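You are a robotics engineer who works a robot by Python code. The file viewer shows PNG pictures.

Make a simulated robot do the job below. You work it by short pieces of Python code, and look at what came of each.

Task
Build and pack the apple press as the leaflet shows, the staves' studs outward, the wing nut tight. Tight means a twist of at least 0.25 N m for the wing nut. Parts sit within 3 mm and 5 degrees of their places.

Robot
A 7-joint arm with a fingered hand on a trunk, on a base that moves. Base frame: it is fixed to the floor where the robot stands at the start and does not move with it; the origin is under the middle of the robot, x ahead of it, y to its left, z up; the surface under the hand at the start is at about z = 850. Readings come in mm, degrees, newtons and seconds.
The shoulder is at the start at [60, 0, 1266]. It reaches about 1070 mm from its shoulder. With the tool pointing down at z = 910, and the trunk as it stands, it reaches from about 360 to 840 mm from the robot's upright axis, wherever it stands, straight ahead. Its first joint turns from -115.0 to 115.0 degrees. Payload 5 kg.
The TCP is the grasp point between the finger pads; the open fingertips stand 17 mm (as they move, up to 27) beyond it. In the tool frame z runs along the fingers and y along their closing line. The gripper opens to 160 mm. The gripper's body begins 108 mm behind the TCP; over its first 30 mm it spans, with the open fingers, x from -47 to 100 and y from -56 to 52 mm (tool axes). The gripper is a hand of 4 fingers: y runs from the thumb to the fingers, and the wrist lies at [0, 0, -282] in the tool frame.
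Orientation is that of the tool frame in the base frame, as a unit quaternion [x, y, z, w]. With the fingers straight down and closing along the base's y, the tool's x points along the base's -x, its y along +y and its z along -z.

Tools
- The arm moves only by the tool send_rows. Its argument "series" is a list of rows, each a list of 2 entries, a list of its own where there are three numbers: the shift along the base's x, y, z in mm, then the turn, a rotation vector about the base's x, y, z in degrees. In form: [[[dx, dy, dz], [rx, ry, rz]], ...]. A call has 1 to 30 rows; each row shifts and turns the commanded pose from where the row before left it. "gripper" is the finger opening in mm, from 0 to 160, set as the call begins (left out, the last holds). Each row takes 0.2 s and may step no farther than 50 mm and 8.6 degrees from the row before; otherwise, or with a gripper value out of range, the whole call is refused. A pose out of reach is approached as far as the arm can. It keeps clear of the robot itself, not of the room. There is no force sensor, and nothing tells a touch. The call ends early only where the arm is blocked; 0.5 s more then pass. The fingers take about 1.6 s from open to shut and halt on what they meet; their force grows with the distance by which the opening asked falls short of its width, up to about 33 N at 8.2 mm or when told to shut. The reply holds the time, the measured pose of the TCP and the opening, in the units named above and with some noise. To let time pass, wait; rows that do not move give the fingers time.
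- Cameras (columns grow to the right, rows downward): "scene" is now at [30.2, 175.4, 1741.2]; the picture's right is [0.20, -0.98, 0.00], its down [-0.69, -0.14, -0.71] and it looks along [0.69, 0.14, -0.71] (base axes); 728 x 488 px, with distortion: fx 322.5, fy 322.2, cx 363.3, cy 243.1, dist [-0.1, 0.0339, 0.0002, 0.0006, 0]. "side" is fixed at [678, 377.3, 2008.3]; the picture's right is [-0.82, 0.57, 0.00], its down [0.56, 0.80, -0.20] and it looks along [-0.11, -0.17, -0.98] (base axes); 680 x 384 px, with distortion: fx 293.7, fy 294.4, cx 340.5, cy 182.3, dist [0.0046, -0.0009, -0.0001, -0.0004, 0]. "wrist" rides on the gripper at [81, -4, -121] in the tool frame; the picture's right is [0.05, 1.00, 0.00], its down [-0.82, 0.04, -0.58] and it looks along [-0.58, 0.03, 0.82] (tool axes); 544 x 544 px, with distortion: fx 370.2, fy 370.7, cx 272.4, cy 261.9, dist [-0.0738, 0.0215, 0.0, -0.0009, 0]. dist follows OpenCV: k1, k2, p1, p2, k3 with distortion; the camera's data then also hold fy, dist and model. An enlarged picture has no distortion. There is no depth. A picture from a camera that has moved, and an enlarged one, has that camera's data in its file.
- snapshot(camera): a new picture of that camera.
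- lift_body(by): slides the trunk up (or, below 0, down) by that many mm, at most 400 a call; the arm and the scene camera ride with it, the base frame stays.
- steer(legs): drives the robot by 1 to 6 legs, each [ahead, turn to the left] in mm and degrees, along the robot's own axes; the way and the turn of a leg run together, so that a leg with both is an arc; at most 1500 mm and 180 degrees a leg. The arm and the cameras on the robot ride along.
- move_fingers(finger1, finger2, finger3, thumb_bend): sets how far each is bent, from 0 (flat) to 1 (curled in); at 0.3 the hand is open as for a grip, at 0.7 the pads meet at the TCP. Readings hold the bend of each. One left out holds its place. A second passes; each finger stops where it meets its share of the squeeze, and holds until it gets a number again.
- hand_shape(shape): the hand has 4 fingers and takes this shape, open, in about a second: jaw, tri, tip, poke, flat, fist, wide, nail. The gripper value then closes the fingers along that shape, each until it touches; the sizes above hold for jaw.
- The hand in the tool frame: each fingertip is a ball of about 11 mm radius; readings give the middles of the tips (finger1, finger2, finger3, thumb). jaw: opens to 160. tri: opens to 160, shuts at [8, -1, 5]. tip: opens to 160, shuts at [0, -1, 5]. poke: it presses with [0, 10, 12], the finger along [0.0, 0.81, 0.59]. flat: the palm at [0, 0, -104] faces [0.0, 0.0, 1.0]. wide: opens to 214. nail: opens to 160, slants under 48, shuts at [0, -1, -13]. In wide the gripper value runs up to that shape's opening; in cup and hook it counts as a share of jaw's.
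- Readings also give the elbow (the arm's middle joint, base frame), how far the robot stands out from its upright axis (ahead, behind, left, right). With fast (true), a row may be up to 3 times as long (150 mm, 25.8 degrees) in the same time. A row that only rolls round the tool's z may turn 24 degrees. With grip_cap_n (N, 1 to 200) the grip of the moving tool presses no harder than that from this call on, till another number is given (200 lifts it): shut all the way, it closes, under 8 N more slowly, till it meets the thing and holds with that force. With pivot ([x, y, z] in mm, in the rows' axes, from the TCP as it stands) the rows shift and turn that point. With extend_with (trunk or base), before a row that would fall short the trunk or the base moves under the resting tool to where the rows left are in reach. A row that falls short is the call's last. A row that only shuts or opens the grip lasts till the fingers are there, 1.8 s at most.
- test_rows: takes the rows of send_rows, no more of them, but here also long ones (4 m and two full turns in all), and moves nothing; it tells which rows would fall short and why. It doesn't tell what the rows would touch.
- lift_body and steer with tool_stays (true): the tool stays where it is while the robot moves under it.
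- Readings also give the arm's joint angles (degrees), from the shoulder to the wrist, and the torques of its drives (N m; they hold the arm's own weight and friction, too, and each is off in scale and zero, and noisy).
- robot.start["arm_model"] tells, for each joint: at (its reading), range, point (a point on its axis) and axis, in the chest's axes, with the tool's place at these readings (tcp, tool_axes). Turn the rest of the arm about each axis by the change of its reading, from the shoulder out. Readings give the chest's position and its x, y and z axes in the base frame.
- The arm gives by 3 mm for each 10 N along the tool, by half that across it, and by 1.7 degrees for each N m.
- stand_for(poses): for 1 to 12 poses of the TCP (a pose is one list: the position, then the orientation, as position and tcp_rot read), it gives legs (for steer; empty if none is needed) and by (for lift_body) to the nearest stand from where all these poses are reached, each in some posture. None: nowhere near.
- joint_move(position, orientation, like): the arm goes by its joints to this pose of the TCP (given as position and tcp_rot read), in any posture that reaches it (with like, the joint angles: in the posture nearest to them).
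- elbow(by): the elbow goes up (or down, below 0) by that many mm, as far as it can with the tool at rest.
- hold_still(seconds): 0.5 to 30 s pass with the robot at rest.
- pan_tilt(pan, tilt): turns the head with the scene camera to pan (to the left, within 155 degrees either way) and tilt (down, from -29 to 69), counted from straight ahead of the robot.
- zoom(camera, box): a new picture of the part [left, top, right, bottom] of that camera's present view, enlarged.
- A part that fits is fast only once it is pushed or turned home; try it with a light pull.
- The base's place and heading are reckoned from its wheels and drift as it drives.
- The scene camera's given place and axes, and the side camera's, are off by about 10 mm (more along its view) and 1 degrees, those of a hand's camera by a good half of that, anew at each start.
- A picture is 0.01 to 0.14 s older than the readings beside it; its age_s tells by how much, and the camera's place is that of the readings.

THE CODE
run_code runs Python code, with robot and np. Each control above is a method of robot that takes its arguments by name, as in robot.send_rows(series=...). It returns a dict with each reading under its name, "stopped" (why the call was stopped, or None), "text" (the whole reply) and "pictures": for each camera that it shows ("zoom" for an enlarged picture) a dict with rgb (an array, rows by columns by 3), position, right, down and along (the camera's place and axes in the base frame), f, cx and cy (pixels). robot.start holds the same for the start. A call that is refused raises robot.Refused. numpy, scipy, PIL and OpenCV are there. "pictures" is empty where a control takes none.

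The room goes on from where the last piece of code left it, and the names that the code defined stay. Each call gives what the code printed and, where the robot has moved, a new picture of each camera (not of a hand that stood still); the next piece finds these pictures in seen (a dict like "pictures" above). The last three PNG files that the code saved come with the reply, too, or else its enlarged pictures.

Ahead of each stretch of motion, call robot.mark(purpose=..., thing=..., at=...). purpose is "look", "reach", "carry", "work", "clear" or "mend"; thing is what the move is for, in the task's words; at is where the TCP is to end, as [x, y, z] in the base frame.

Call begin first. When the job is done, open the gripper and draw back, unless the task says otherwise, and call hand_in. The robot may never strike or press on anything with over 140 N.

Request:
begin()

```text
The code runs in /workdir/runs/start0.
time: 0.0
position: [559.4, 134.9, 1139.0]
tcp_rot: [0.0, 1.0, 0.0, -0.001]
finger_gap: 159.9
shape: jaw
bend: [0.3, 0.3, 0.3, 0.3]
fingertips: [[29.8, 90.5, 8.0], [0.5, 90.3, 6.5], [-30.5, 90.0, 7.2], [-0.1, -91.6, 4.2]]
joint angles: [-6.2, 20.9, 10.8, 104.4, -22.2, 64.6, -88.6]
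joint torques: [-0.8, -21.76, 0.61, -11.88, 0.23, -0.12, 0.08]
elbow: [230.4, 26.5, 1613.2]
trunk travel left (down, up): [-875.0, 115.0]
robot x, y, heading: [3.1, 1.7, 0.2]
stands out: [618.0, 302.0, 345.0, 345.0]
chest position: [-0.0, 0.7, 1266.4]
chest axes: [[1.0, 0.0, 0.0], [0.0, 1.0, -0.0001], [0.0, 0.0001, 1.0]]
head pan, tilt: [11.7, 44.9]
at 0 s; pictures: scene, wrist, side
```

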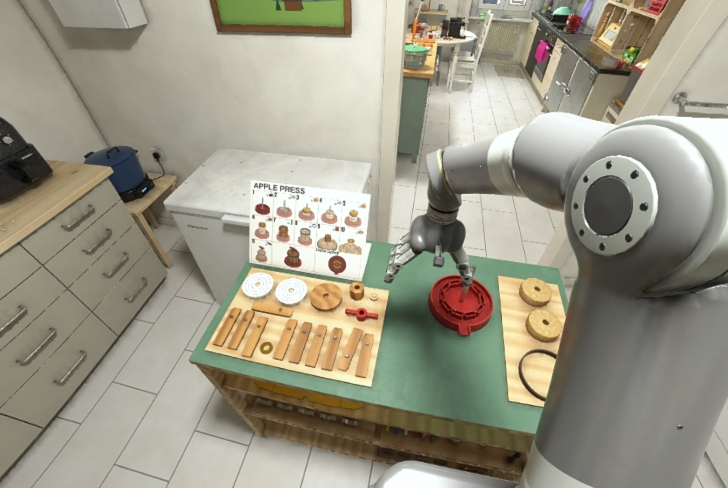

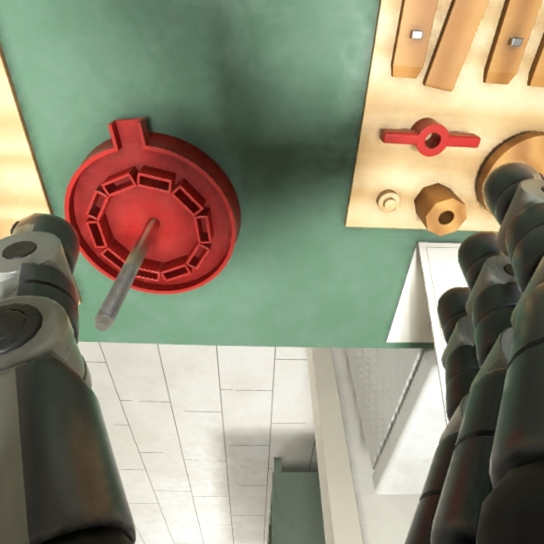

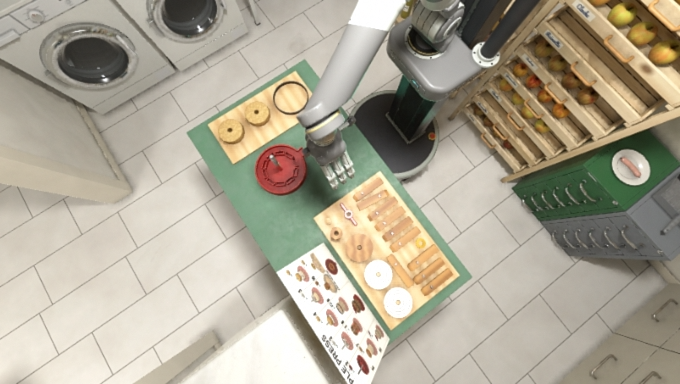

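```python
from PIL import Image
import json
def save(p,name,scale=1):
    im=Image.fromarray(np.asarray(p['rgb']).astype(np.uint8))
    if scale!=1: im=im.resize((int(im.width*scale),int(im.height*scale)),Image.LANCZOS)
    im.save(name)
print(robot.start.keys())
print({k:v for k,v in robot.start.items() if k not in('pictures','text')})
for k,p in robot.start['pictures'].items():
    print(k,{a:b for a,b in p.items() if a!='rgb'})
r=robot.zoom(camera='scene',box=[240,172,380,288])
p=r['pictures']['zoom'];print(p['rgb'].shape,{a:b for a,b in p.items() if a!='rgb'})
save(p,'leaflet.png')
```

```text
dict_keys(['stopped', 'text', 'time', 'position', 'tcp_rot', 'finger_gap', 'shape', 'bend', 'fingertips', 'joint angles', 'joint torques', 'elbow', 'trunk travel left (down, up)', 'robot x, y, heading', 'stands out', 'chest position', 'chest axes', 'head pan, tilt', 'pictures', 'arm_model'])
{'stopped': None, 'time': 0.0, 'position': [559.4, 134.9, 1139.0], 'tcp_rot': [0.0, 1.0, 0.0, -0.001], 'finger_gap': 159.9, 'shape': 'jaw', 'bend': [0.3, 0.3, 0.3, 0.3], 'fingertips': [[29.8, 90.5, 8.0], [0.5, 90.3, 6.5], [-30.5, 90.0, 7.2], [-0.1, -91.6, 4.2]], 'joint angles': [-6.2, 20.9, 10.8, 104.4, -22.2, 64.6, -88.6], 'joint torques': [-0.8, -21.76, 0.61, -11.88, 0.23, -0.12, 0.08], 'elbow': [230.4, 26.5, 1613.2], 'trunk travel left (down, up)': [-875.0, 115.0], 'robot x, y, heading': [3.1, 1.7, 0.2], 'stands out': [618.0, 302.0, 345.0, 345.0], 'chest position': [-0.0, 0.7, 1266.4], 'chest axes': [[1.0, 0.0, 0.0], [0.0, 1.0, -0.0001], [0.0, 0.0001, 1.0]], 'head pan, tilt': [11.7, 44.9], 'arm_model': {'at': [-6.23, 20.87, 10.8, 104.4, -22.2, 64.61, -88.56], 'range': [[-112.0, 112.0], [-18.0, 155.0], [-147.0, 147.0], [2.0, 147.0], [-164.0, 164.0], [-164.0, 164.0], [-172.0, 172.0]], 'point':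 [[59.9, -0.1, -99.9], [59.9, -0.1, 0.1], [101.0, 4.3, 108.5], [232.2, 26.1, 347.7], [352.2, 64.0, 308.2], [559.6, 135.5, 155.5], [559.6, 135.5, 85.5]], 'axis': [[0.0, 0.0001, -1.0], [-0.1086, 0.9941, 0.0001], [0.3541, 0.0386, 0.9344], [-0.2806, 0.9575, 0.0668], [0.776, 0.2673, -0.5713], [-0.0217, 0.8658, -0.4999], [0.0003, 0.0004, -1.0]], 'slides': [False, False, False, False, False, False, False], 'tcp': [559.7, 135.6, -126.2], 'tool_axes': [[-1.0, -0.0001, -0.0003], [-0.0001, 1.0, 0.0004], [0.0003, 0.0004, -1.0]]}}
scene {'position': array([  30.2,  175.4, 1741.2]), 'right': array([ 2.026e-01, -9.793e-01,  1.000e-04]), 'down': array([-0.6918, -0.1432, -0.7078]), 'along': array([ 0.6931,  0.1433, -0.7064]), 'f': 322.5, 'cx': 363.3, 'cy': 243.1, 'fy': 322.2, 'dist': array([-0.1   ,  0.0339,  0.0002,  0.0006,  0.    ]), 'model': 'radial', 'age_s': 0.1}
wrist {'position': array([ 478.7,  131.4, 1260.8]), 'right': array([-5.170e-02,  9.987e-01,  6.000e-04]), 'down': array([0.8155, 0.042 , 0.5773]), 'along': array([ 0.5765,  0.0304, -0.8166]), 'f': 370.2, 'cx': 272.4, 'cy': 261.9, 'fy': 370.7, 'dist': array([-0.0738,  0.0215,  0.    , -0.0009,  0.    ]), 'model': 'radial', 'age_s': 0.081}
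side {'position': array([ 678. ,  377.3, 2008.3]), 'right': array([-0.8208,  0.5713,  0.    ]), 'down': array([ 0.5596,  0.804 , -0.2012]), 'along': array([-0.1149, -0.1651, -0.9796]), 'f': 293.7, 'cx': 340.5, 'cy': 182.3, 'fy': 294.4, 'dist': array([ 0.0046, -0.0009, -0.0001, -0.0004,  0.    ]), 'model': 'radial', 'age_s': 0.101}
(485, 728, 3) {'position': array([  30.2,  175.4, 1741.2]), 'right': array([ 2.026e-01, -9.793e-01,  1.000e-04]), 'down': array([-0.6918, -0.1432, -0.7078]), 'along': array([ 0.6931,  0.1433, -0.7064]), 'f': 1323.8, 'cx': 587.6, 'cy': 297.9, 'age_s': 0.1}
at 0 s; pictures: leaflet.png
```

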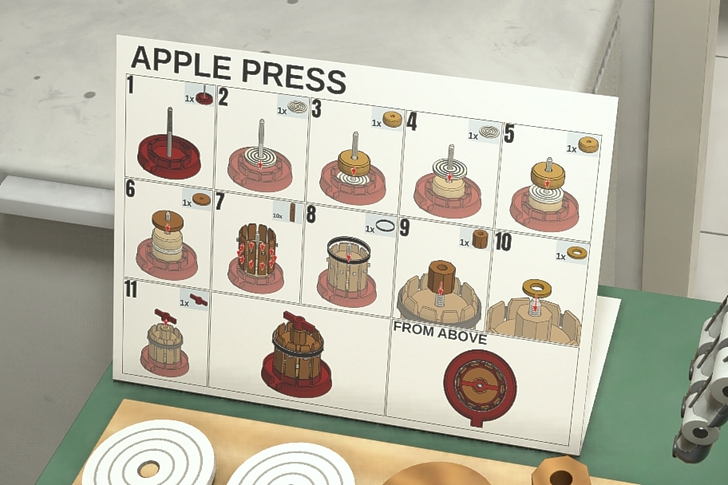

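```python
def Z(cam,box,name=None,scale=1):
    r=robot.zoom(camera=cam,box=box); p=r['pictures']['zoom']
    if name: save(p,name,scale)
    return p
Z('scene',[248,185,312,228],'l1.png',1.5)
Z('scene',[305,188,372,233],'l2.png',1.5)
Z('scene',[248,212,318,266],'l3.png',1.5)
```

```text
at 0 s; pictures: l1.png, l2.png, l3.png
```

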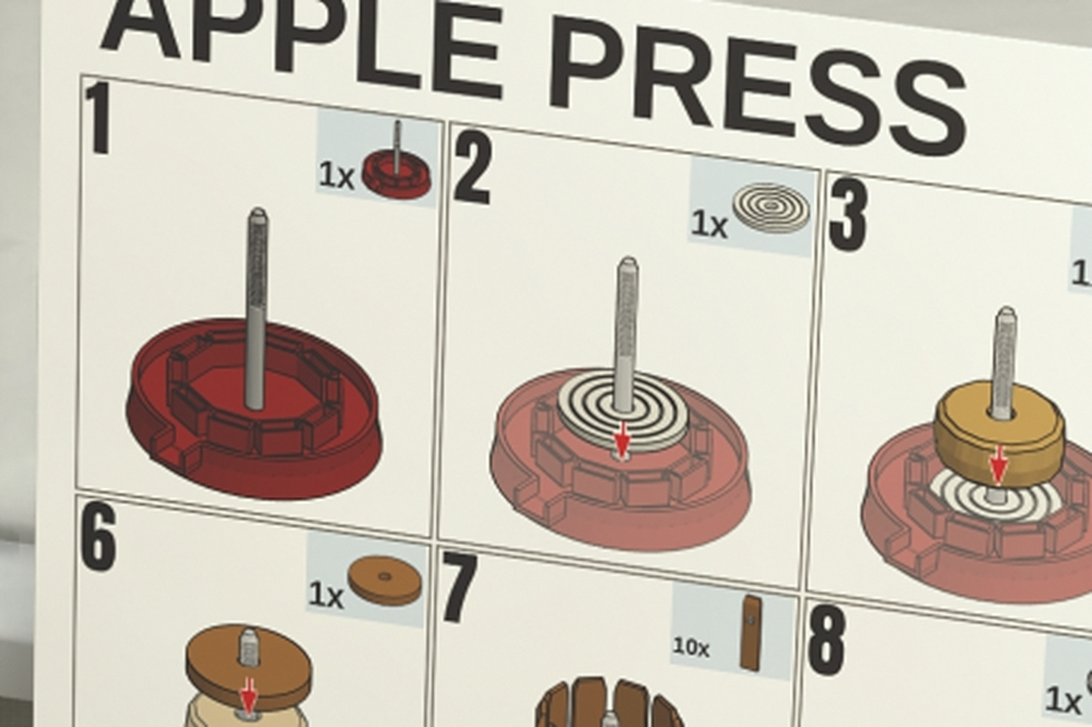

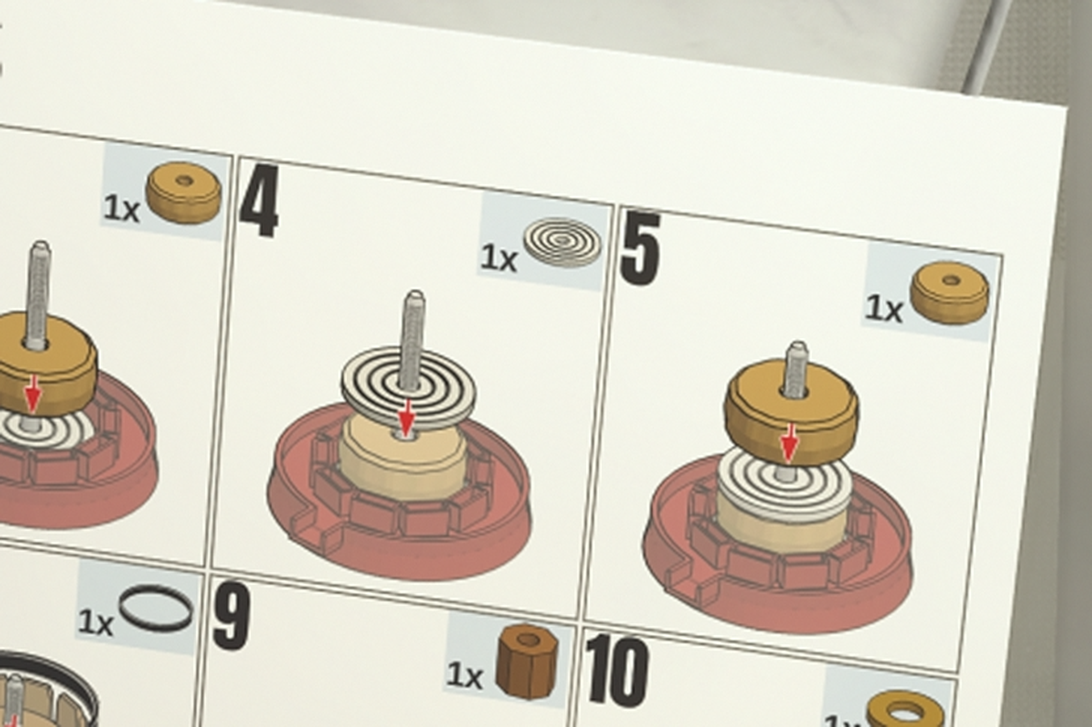

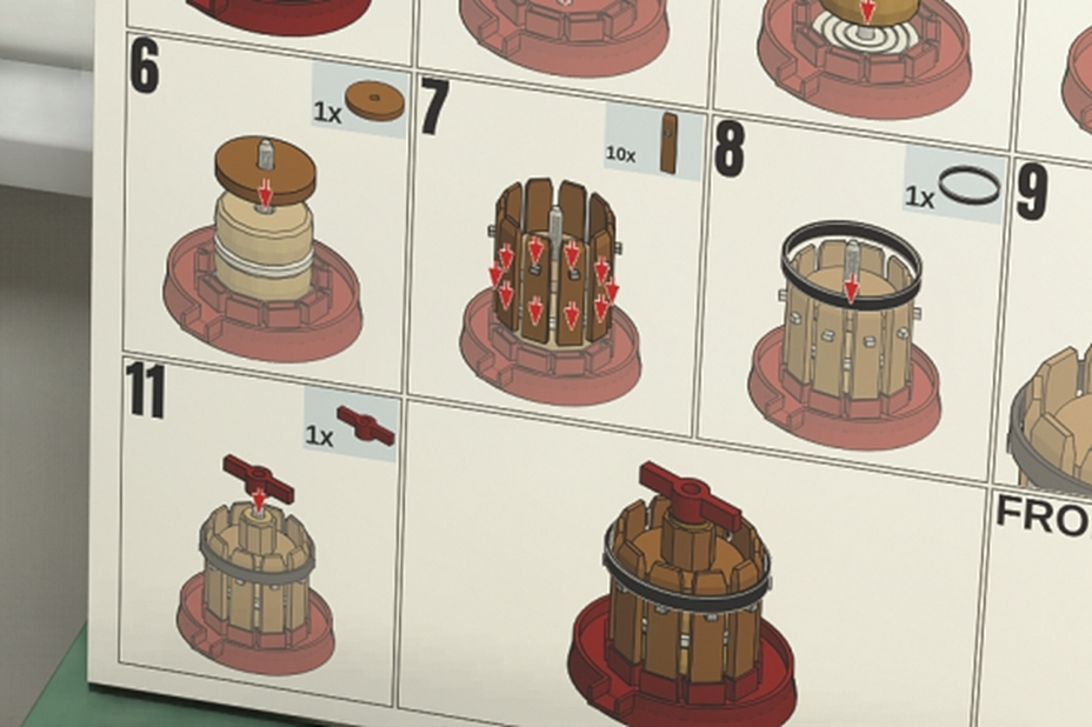

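```python
Z('scene',[305,222,372,280],'l4.png',1.5)
Z('scene',[200,262,400,395],'b1.png',1.7)
Z('scene',[410,255,590,410],'b2.png',1.7)
```

```text
at 0 s; pictures: l4.png, b1.png, b2.png
```

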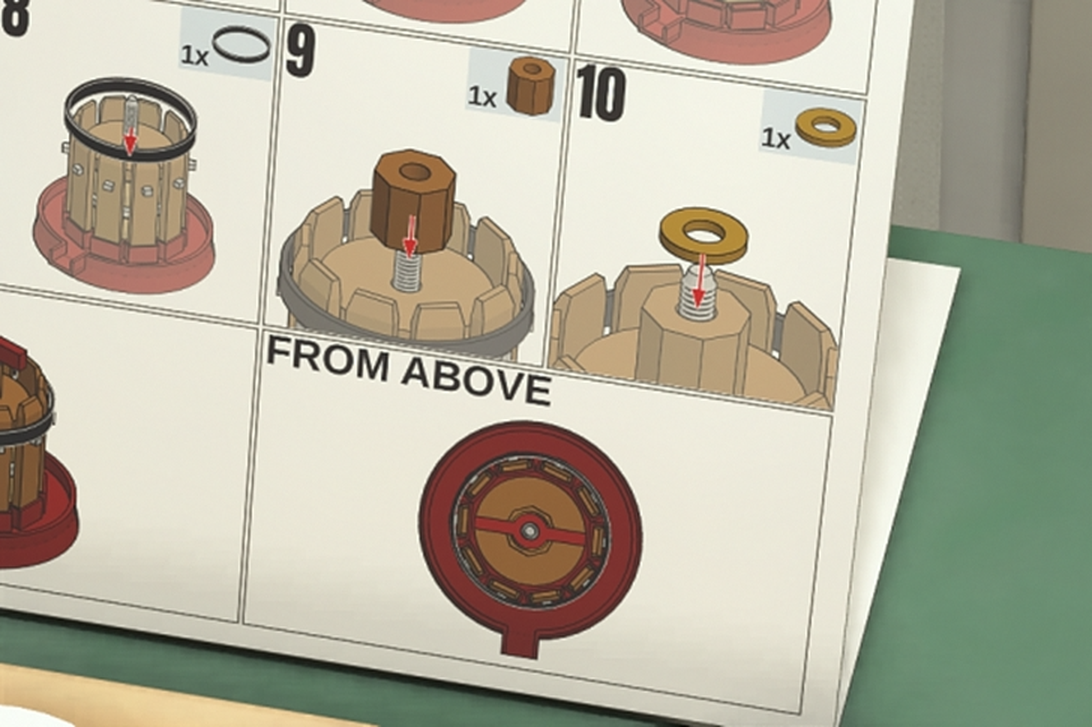

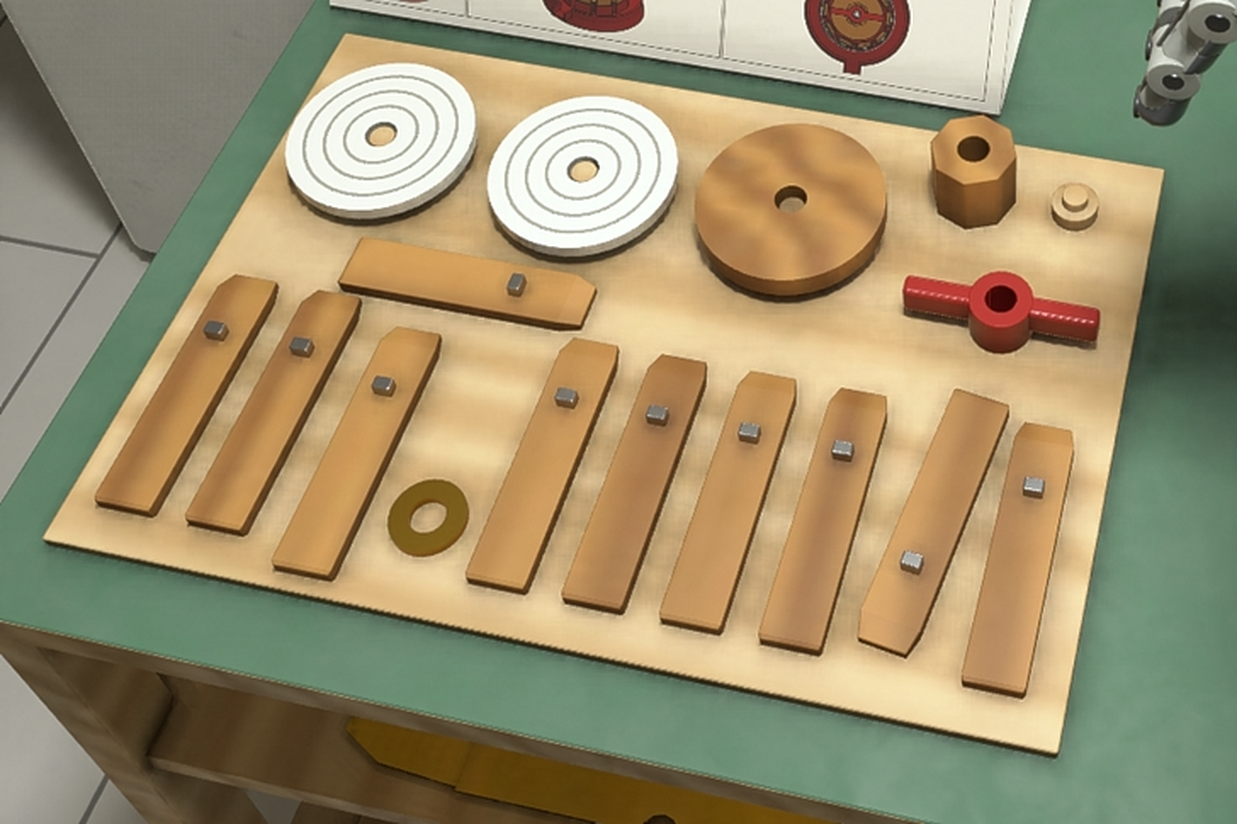

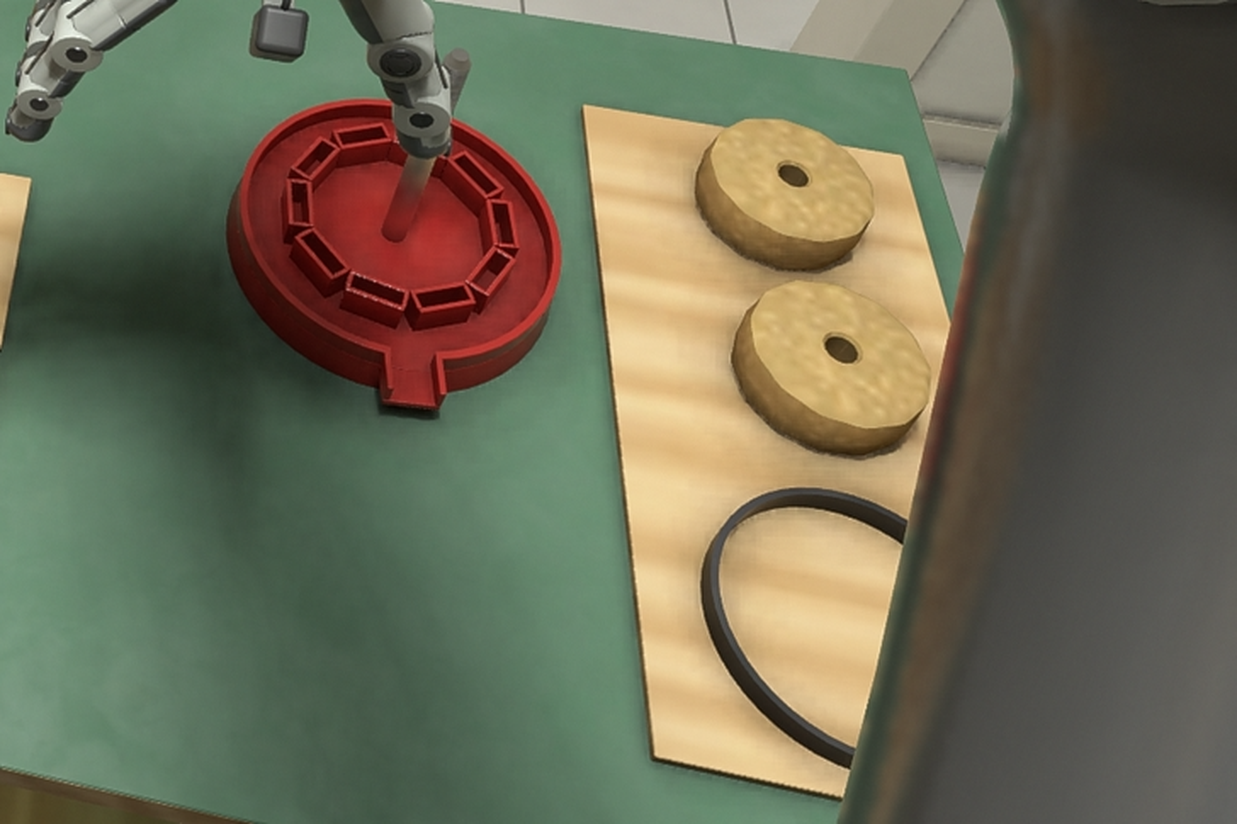

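```python
s1=Z('side',[305,165,465,335],'s1.png',2)
s2=Z('side',[195,60,335,205],'s2.png',2)
w1=Z('wrist',[50,105,260,340],'w1.png',2)
for p in (s1,s2,w1): print(p['rgb'].shape,{a:b for a,b in p.items() if a!='rgb'})
```

```text
(385, 680, 3) {'position': array([ 678. ,  377.3, 2008.3]), 'right': array([-0.8208,  0.5713,  0.    ]), 'down': array([ 0.5596,  0.804 , -0.2012]), 'along': array([-0.1149, -0.1651, -0.9796]), 'f': 667.2, 'cx': 238.9, 'cy': 39.0, 'age_s': 0.101}
(385, 680, 3) {'position': array([ 678. ,  377.3, 2008.3]), 'right': array([-0.8208,  0.5713,  0.    ]), 'down': array([ 0.5596,  0.804 , -0.2012]), 'along': array([-0.1149, -0.1651, -0.9796]), 'f': 782.2, 'cx': 540.7, 'cy': 324.6, 'age_s': 0.101}
(544, 544, 3) {'position': array([ 478.7,  131.4, 1260.8]), 'right': array([-5.170e-02,  9.987e-01,  6.000e-04]), 'down': array([0.8155, 0.042 , 0.5773]), 'along': array([ 0.5765,  0.0304, -0.8166]), 'f': 830.8, 'cx': 544.0, 'cy': 364.1, 'age_s': 0.081}
at 0 s; pictures: s1.png, s2.png, w1.png
```

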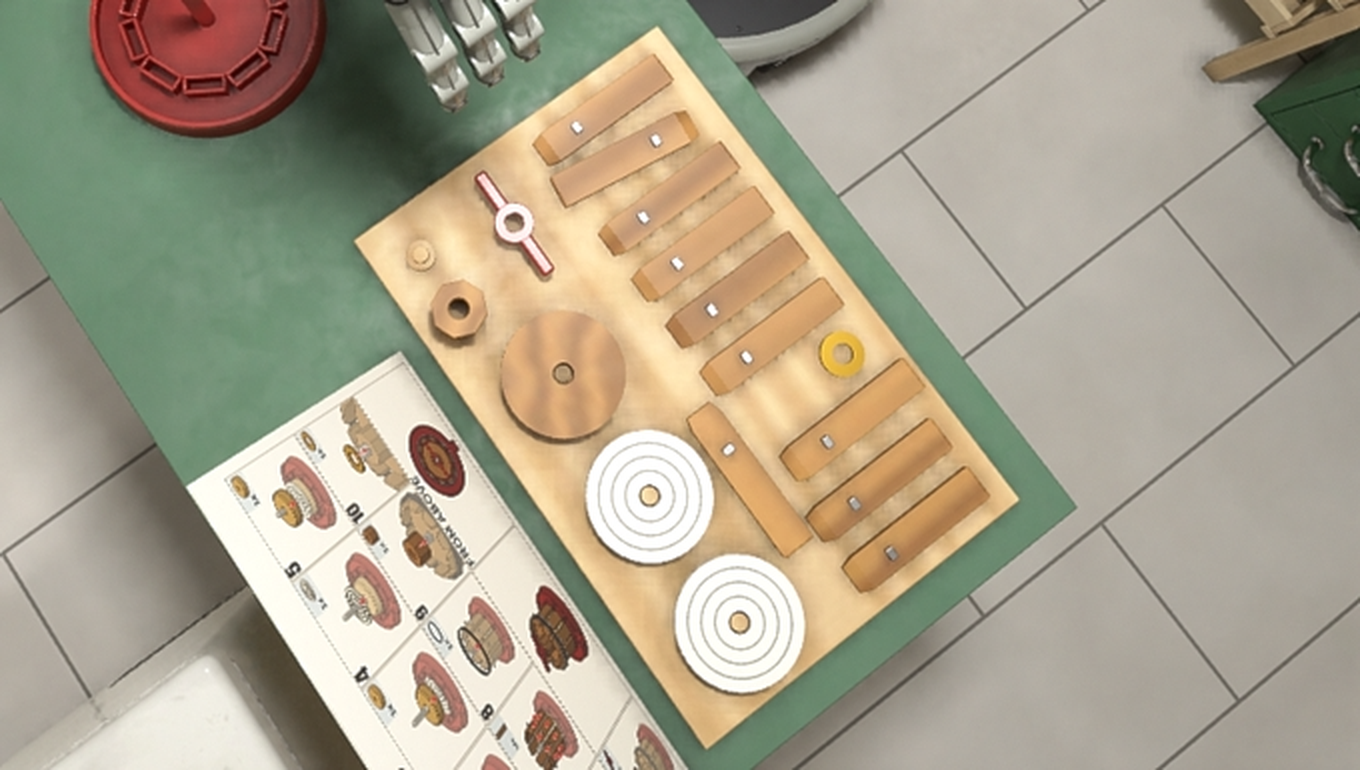

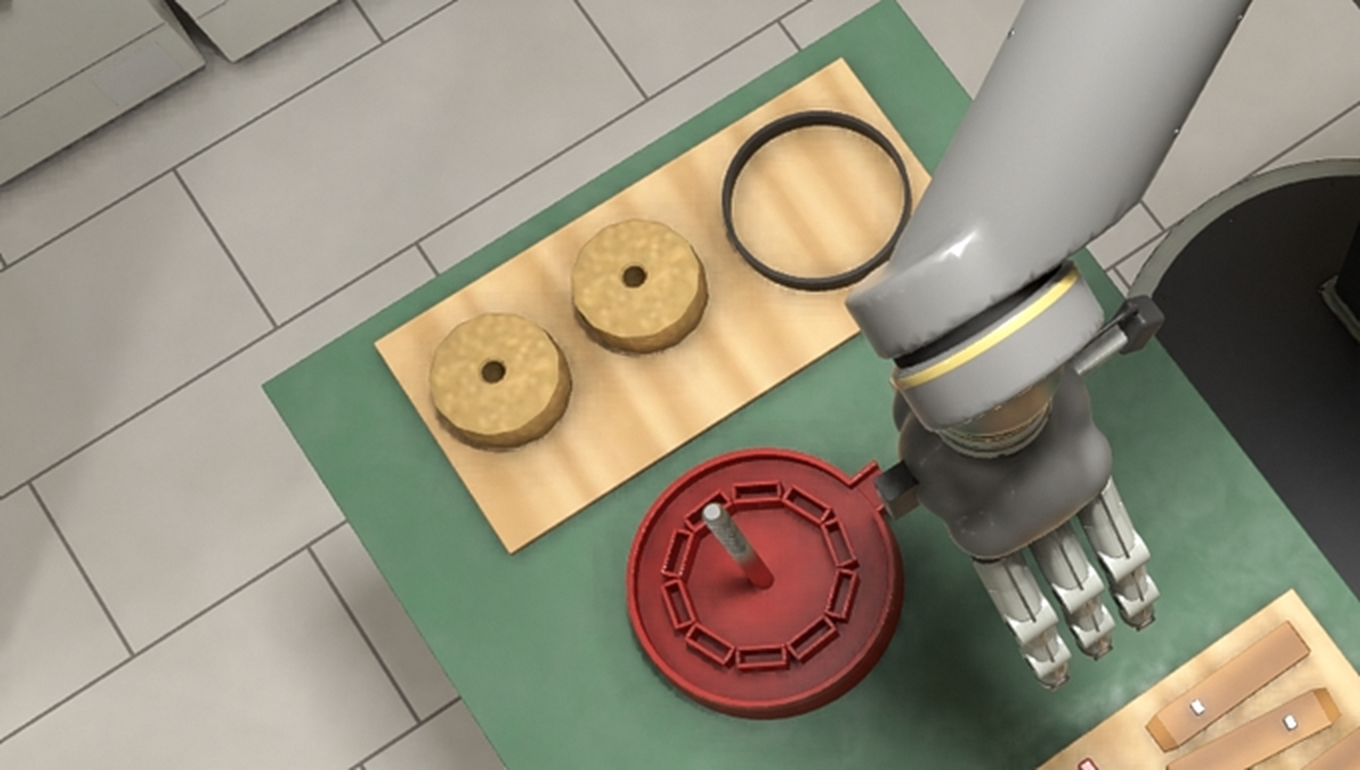

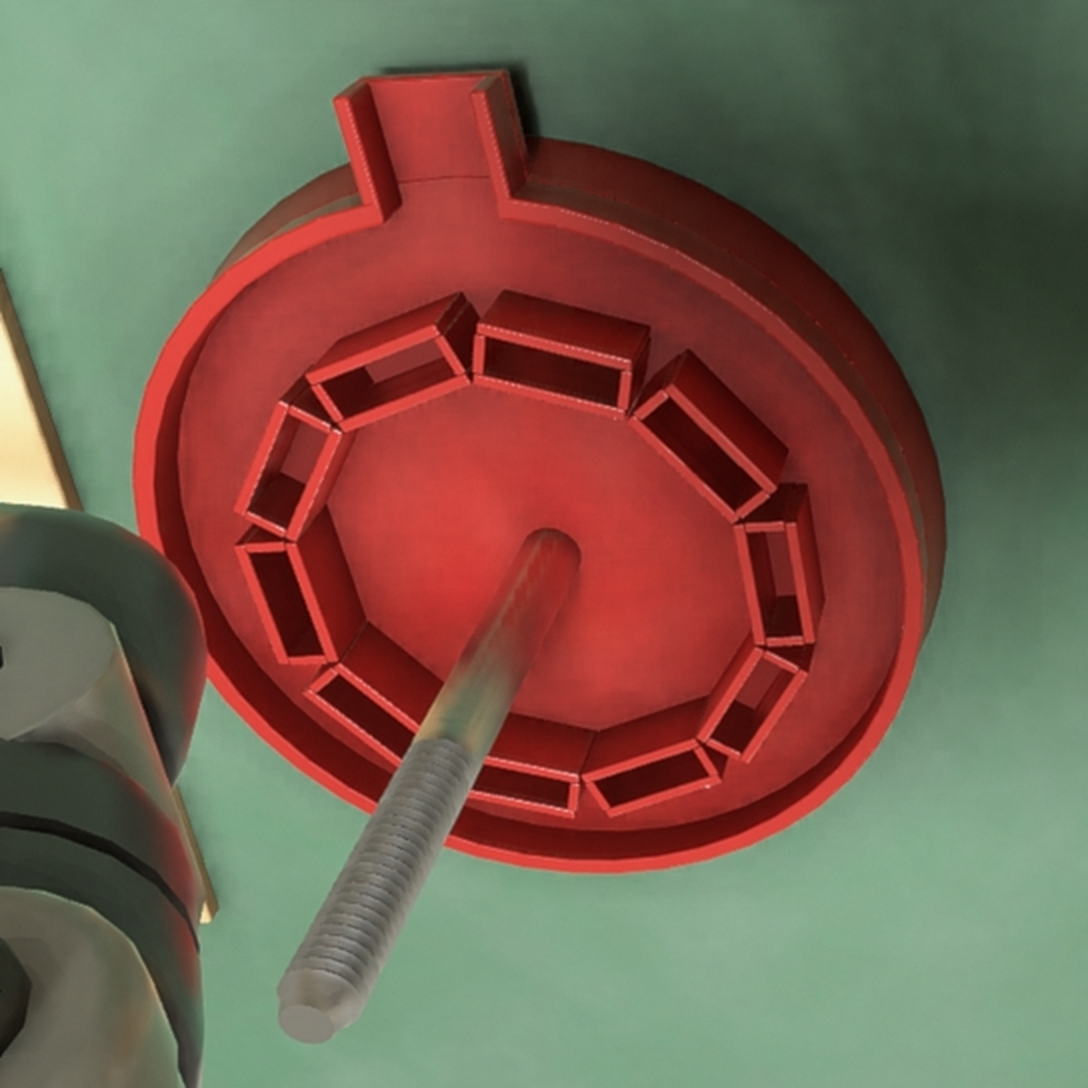

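```python
import time, cv2, pickle
from scipy.spatial.transform import Rotation as Rot
from scipy.optimize import least_squares
SZ={'scene':(728,488),'side':(680,384),'wrist':(544,544)}
F0={'scene':322.5,'side':293.7,'wrist':370.2}
def mosaic(cam,box,k=6):
    W,H=SZ[cam]; tw,th=W/k,H/k
    x0,y0,x1,y1=box
    nx=max(1,int(np.ceil((x1-x0-tw)/(tw*0.8)))+1); ny=max(1,int(np.ceil((y1-y0-th)/(th*0.8)))+1)
    tiles=[]
    for a in (np.linspace(x0,x1-tw,nx) if nx>1 else [(x0+x1-tw)/2]):
        for b in (np.linspace(y0,y1-th,ny) if ny>1 else [(y0+y1-th)/2]):
            a=min(max(a,0),W-tw);b=min(max(b,0),H-th)
            tiles.append(robot.zoom(camera=cam,box=[float(a),float(b),float(a+tw),float(b+th)])['pictures']['zoom'])
    f=F0[cam]*k
    u0=min(-t['cx']/t['f'] for t in tiles);u1=max((t['rgb'].shape[1]-t['cx'])/t['f'] for t in tiles)
    v0=min(-t['cy']/t['f'] for t in tiles);v1=max((t['rgb'].shape[0]-t['cy'])/t['f'] for t in tiles)
    cx=-u0*f;cy=-v0*f;w=int((u1-u0)*f);h=int((v1-v0)*f)
    acc=np.zeros((h,w,3),np.float32);ws=np.zeros((h,w),np.float32)
    for t in tiles:
        s=f/t['f'];M=np.array([[s,0,cx-s*t['cx']],[0,s,cy-s*t['cy']]])
        hh,ww=t['rgb'].shape[:2]
        wy=np.minimum(np.arange(hh),np.arange(hh)[::-1]);wx=np.minimum(np.arange(ww),np.arange(ww)[::-1])
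        wt=np.minimum(wy[:,None],wx[None,:]).astype(np.float32)
        wt=cv2.warpAffine(wt,M,(w,h));im=cv2.warpAffine(t['rgb'].astype(np.float32),M,(w,h),flags=cv2.INTER_CUBIC,borderMode=cv2.BORDER_REPLICATE)
        acc+=im*wt[...,None];ws+=wt
    p={a:b for a,b in tiles[0].items() if a!='rgb'}
    p.update(rgb=np.clip(acc/np.maximum(ws,1e-6)[...,None],0,255).astype(np.uint8),f=f,cx=cx,cy=cy,cam=cam)
    return p
t=time.time()
MS=mosaic('scene',[185,235,575,420]);print(time.time()-t,MS['rgb'].shape)
MD=mosaic('side',[180,55,480,350]);print(time.time()-t,MD['rgb'].shape)
MW=mosaic('wrist',[0,0,544,360],4);print(time.time()-t,MW['rgb'].shape)
save(MS,'MS.png');save(MD,'MD.png');save(MW,'MW.png')
```

```text
17.978352308273315 (1183, 2501, 3)
43.36556124687195 (1766, 1798, 3)
64.49606490135193 (1530, 2307, 3)
at 0 s; pictures: MD.png
```

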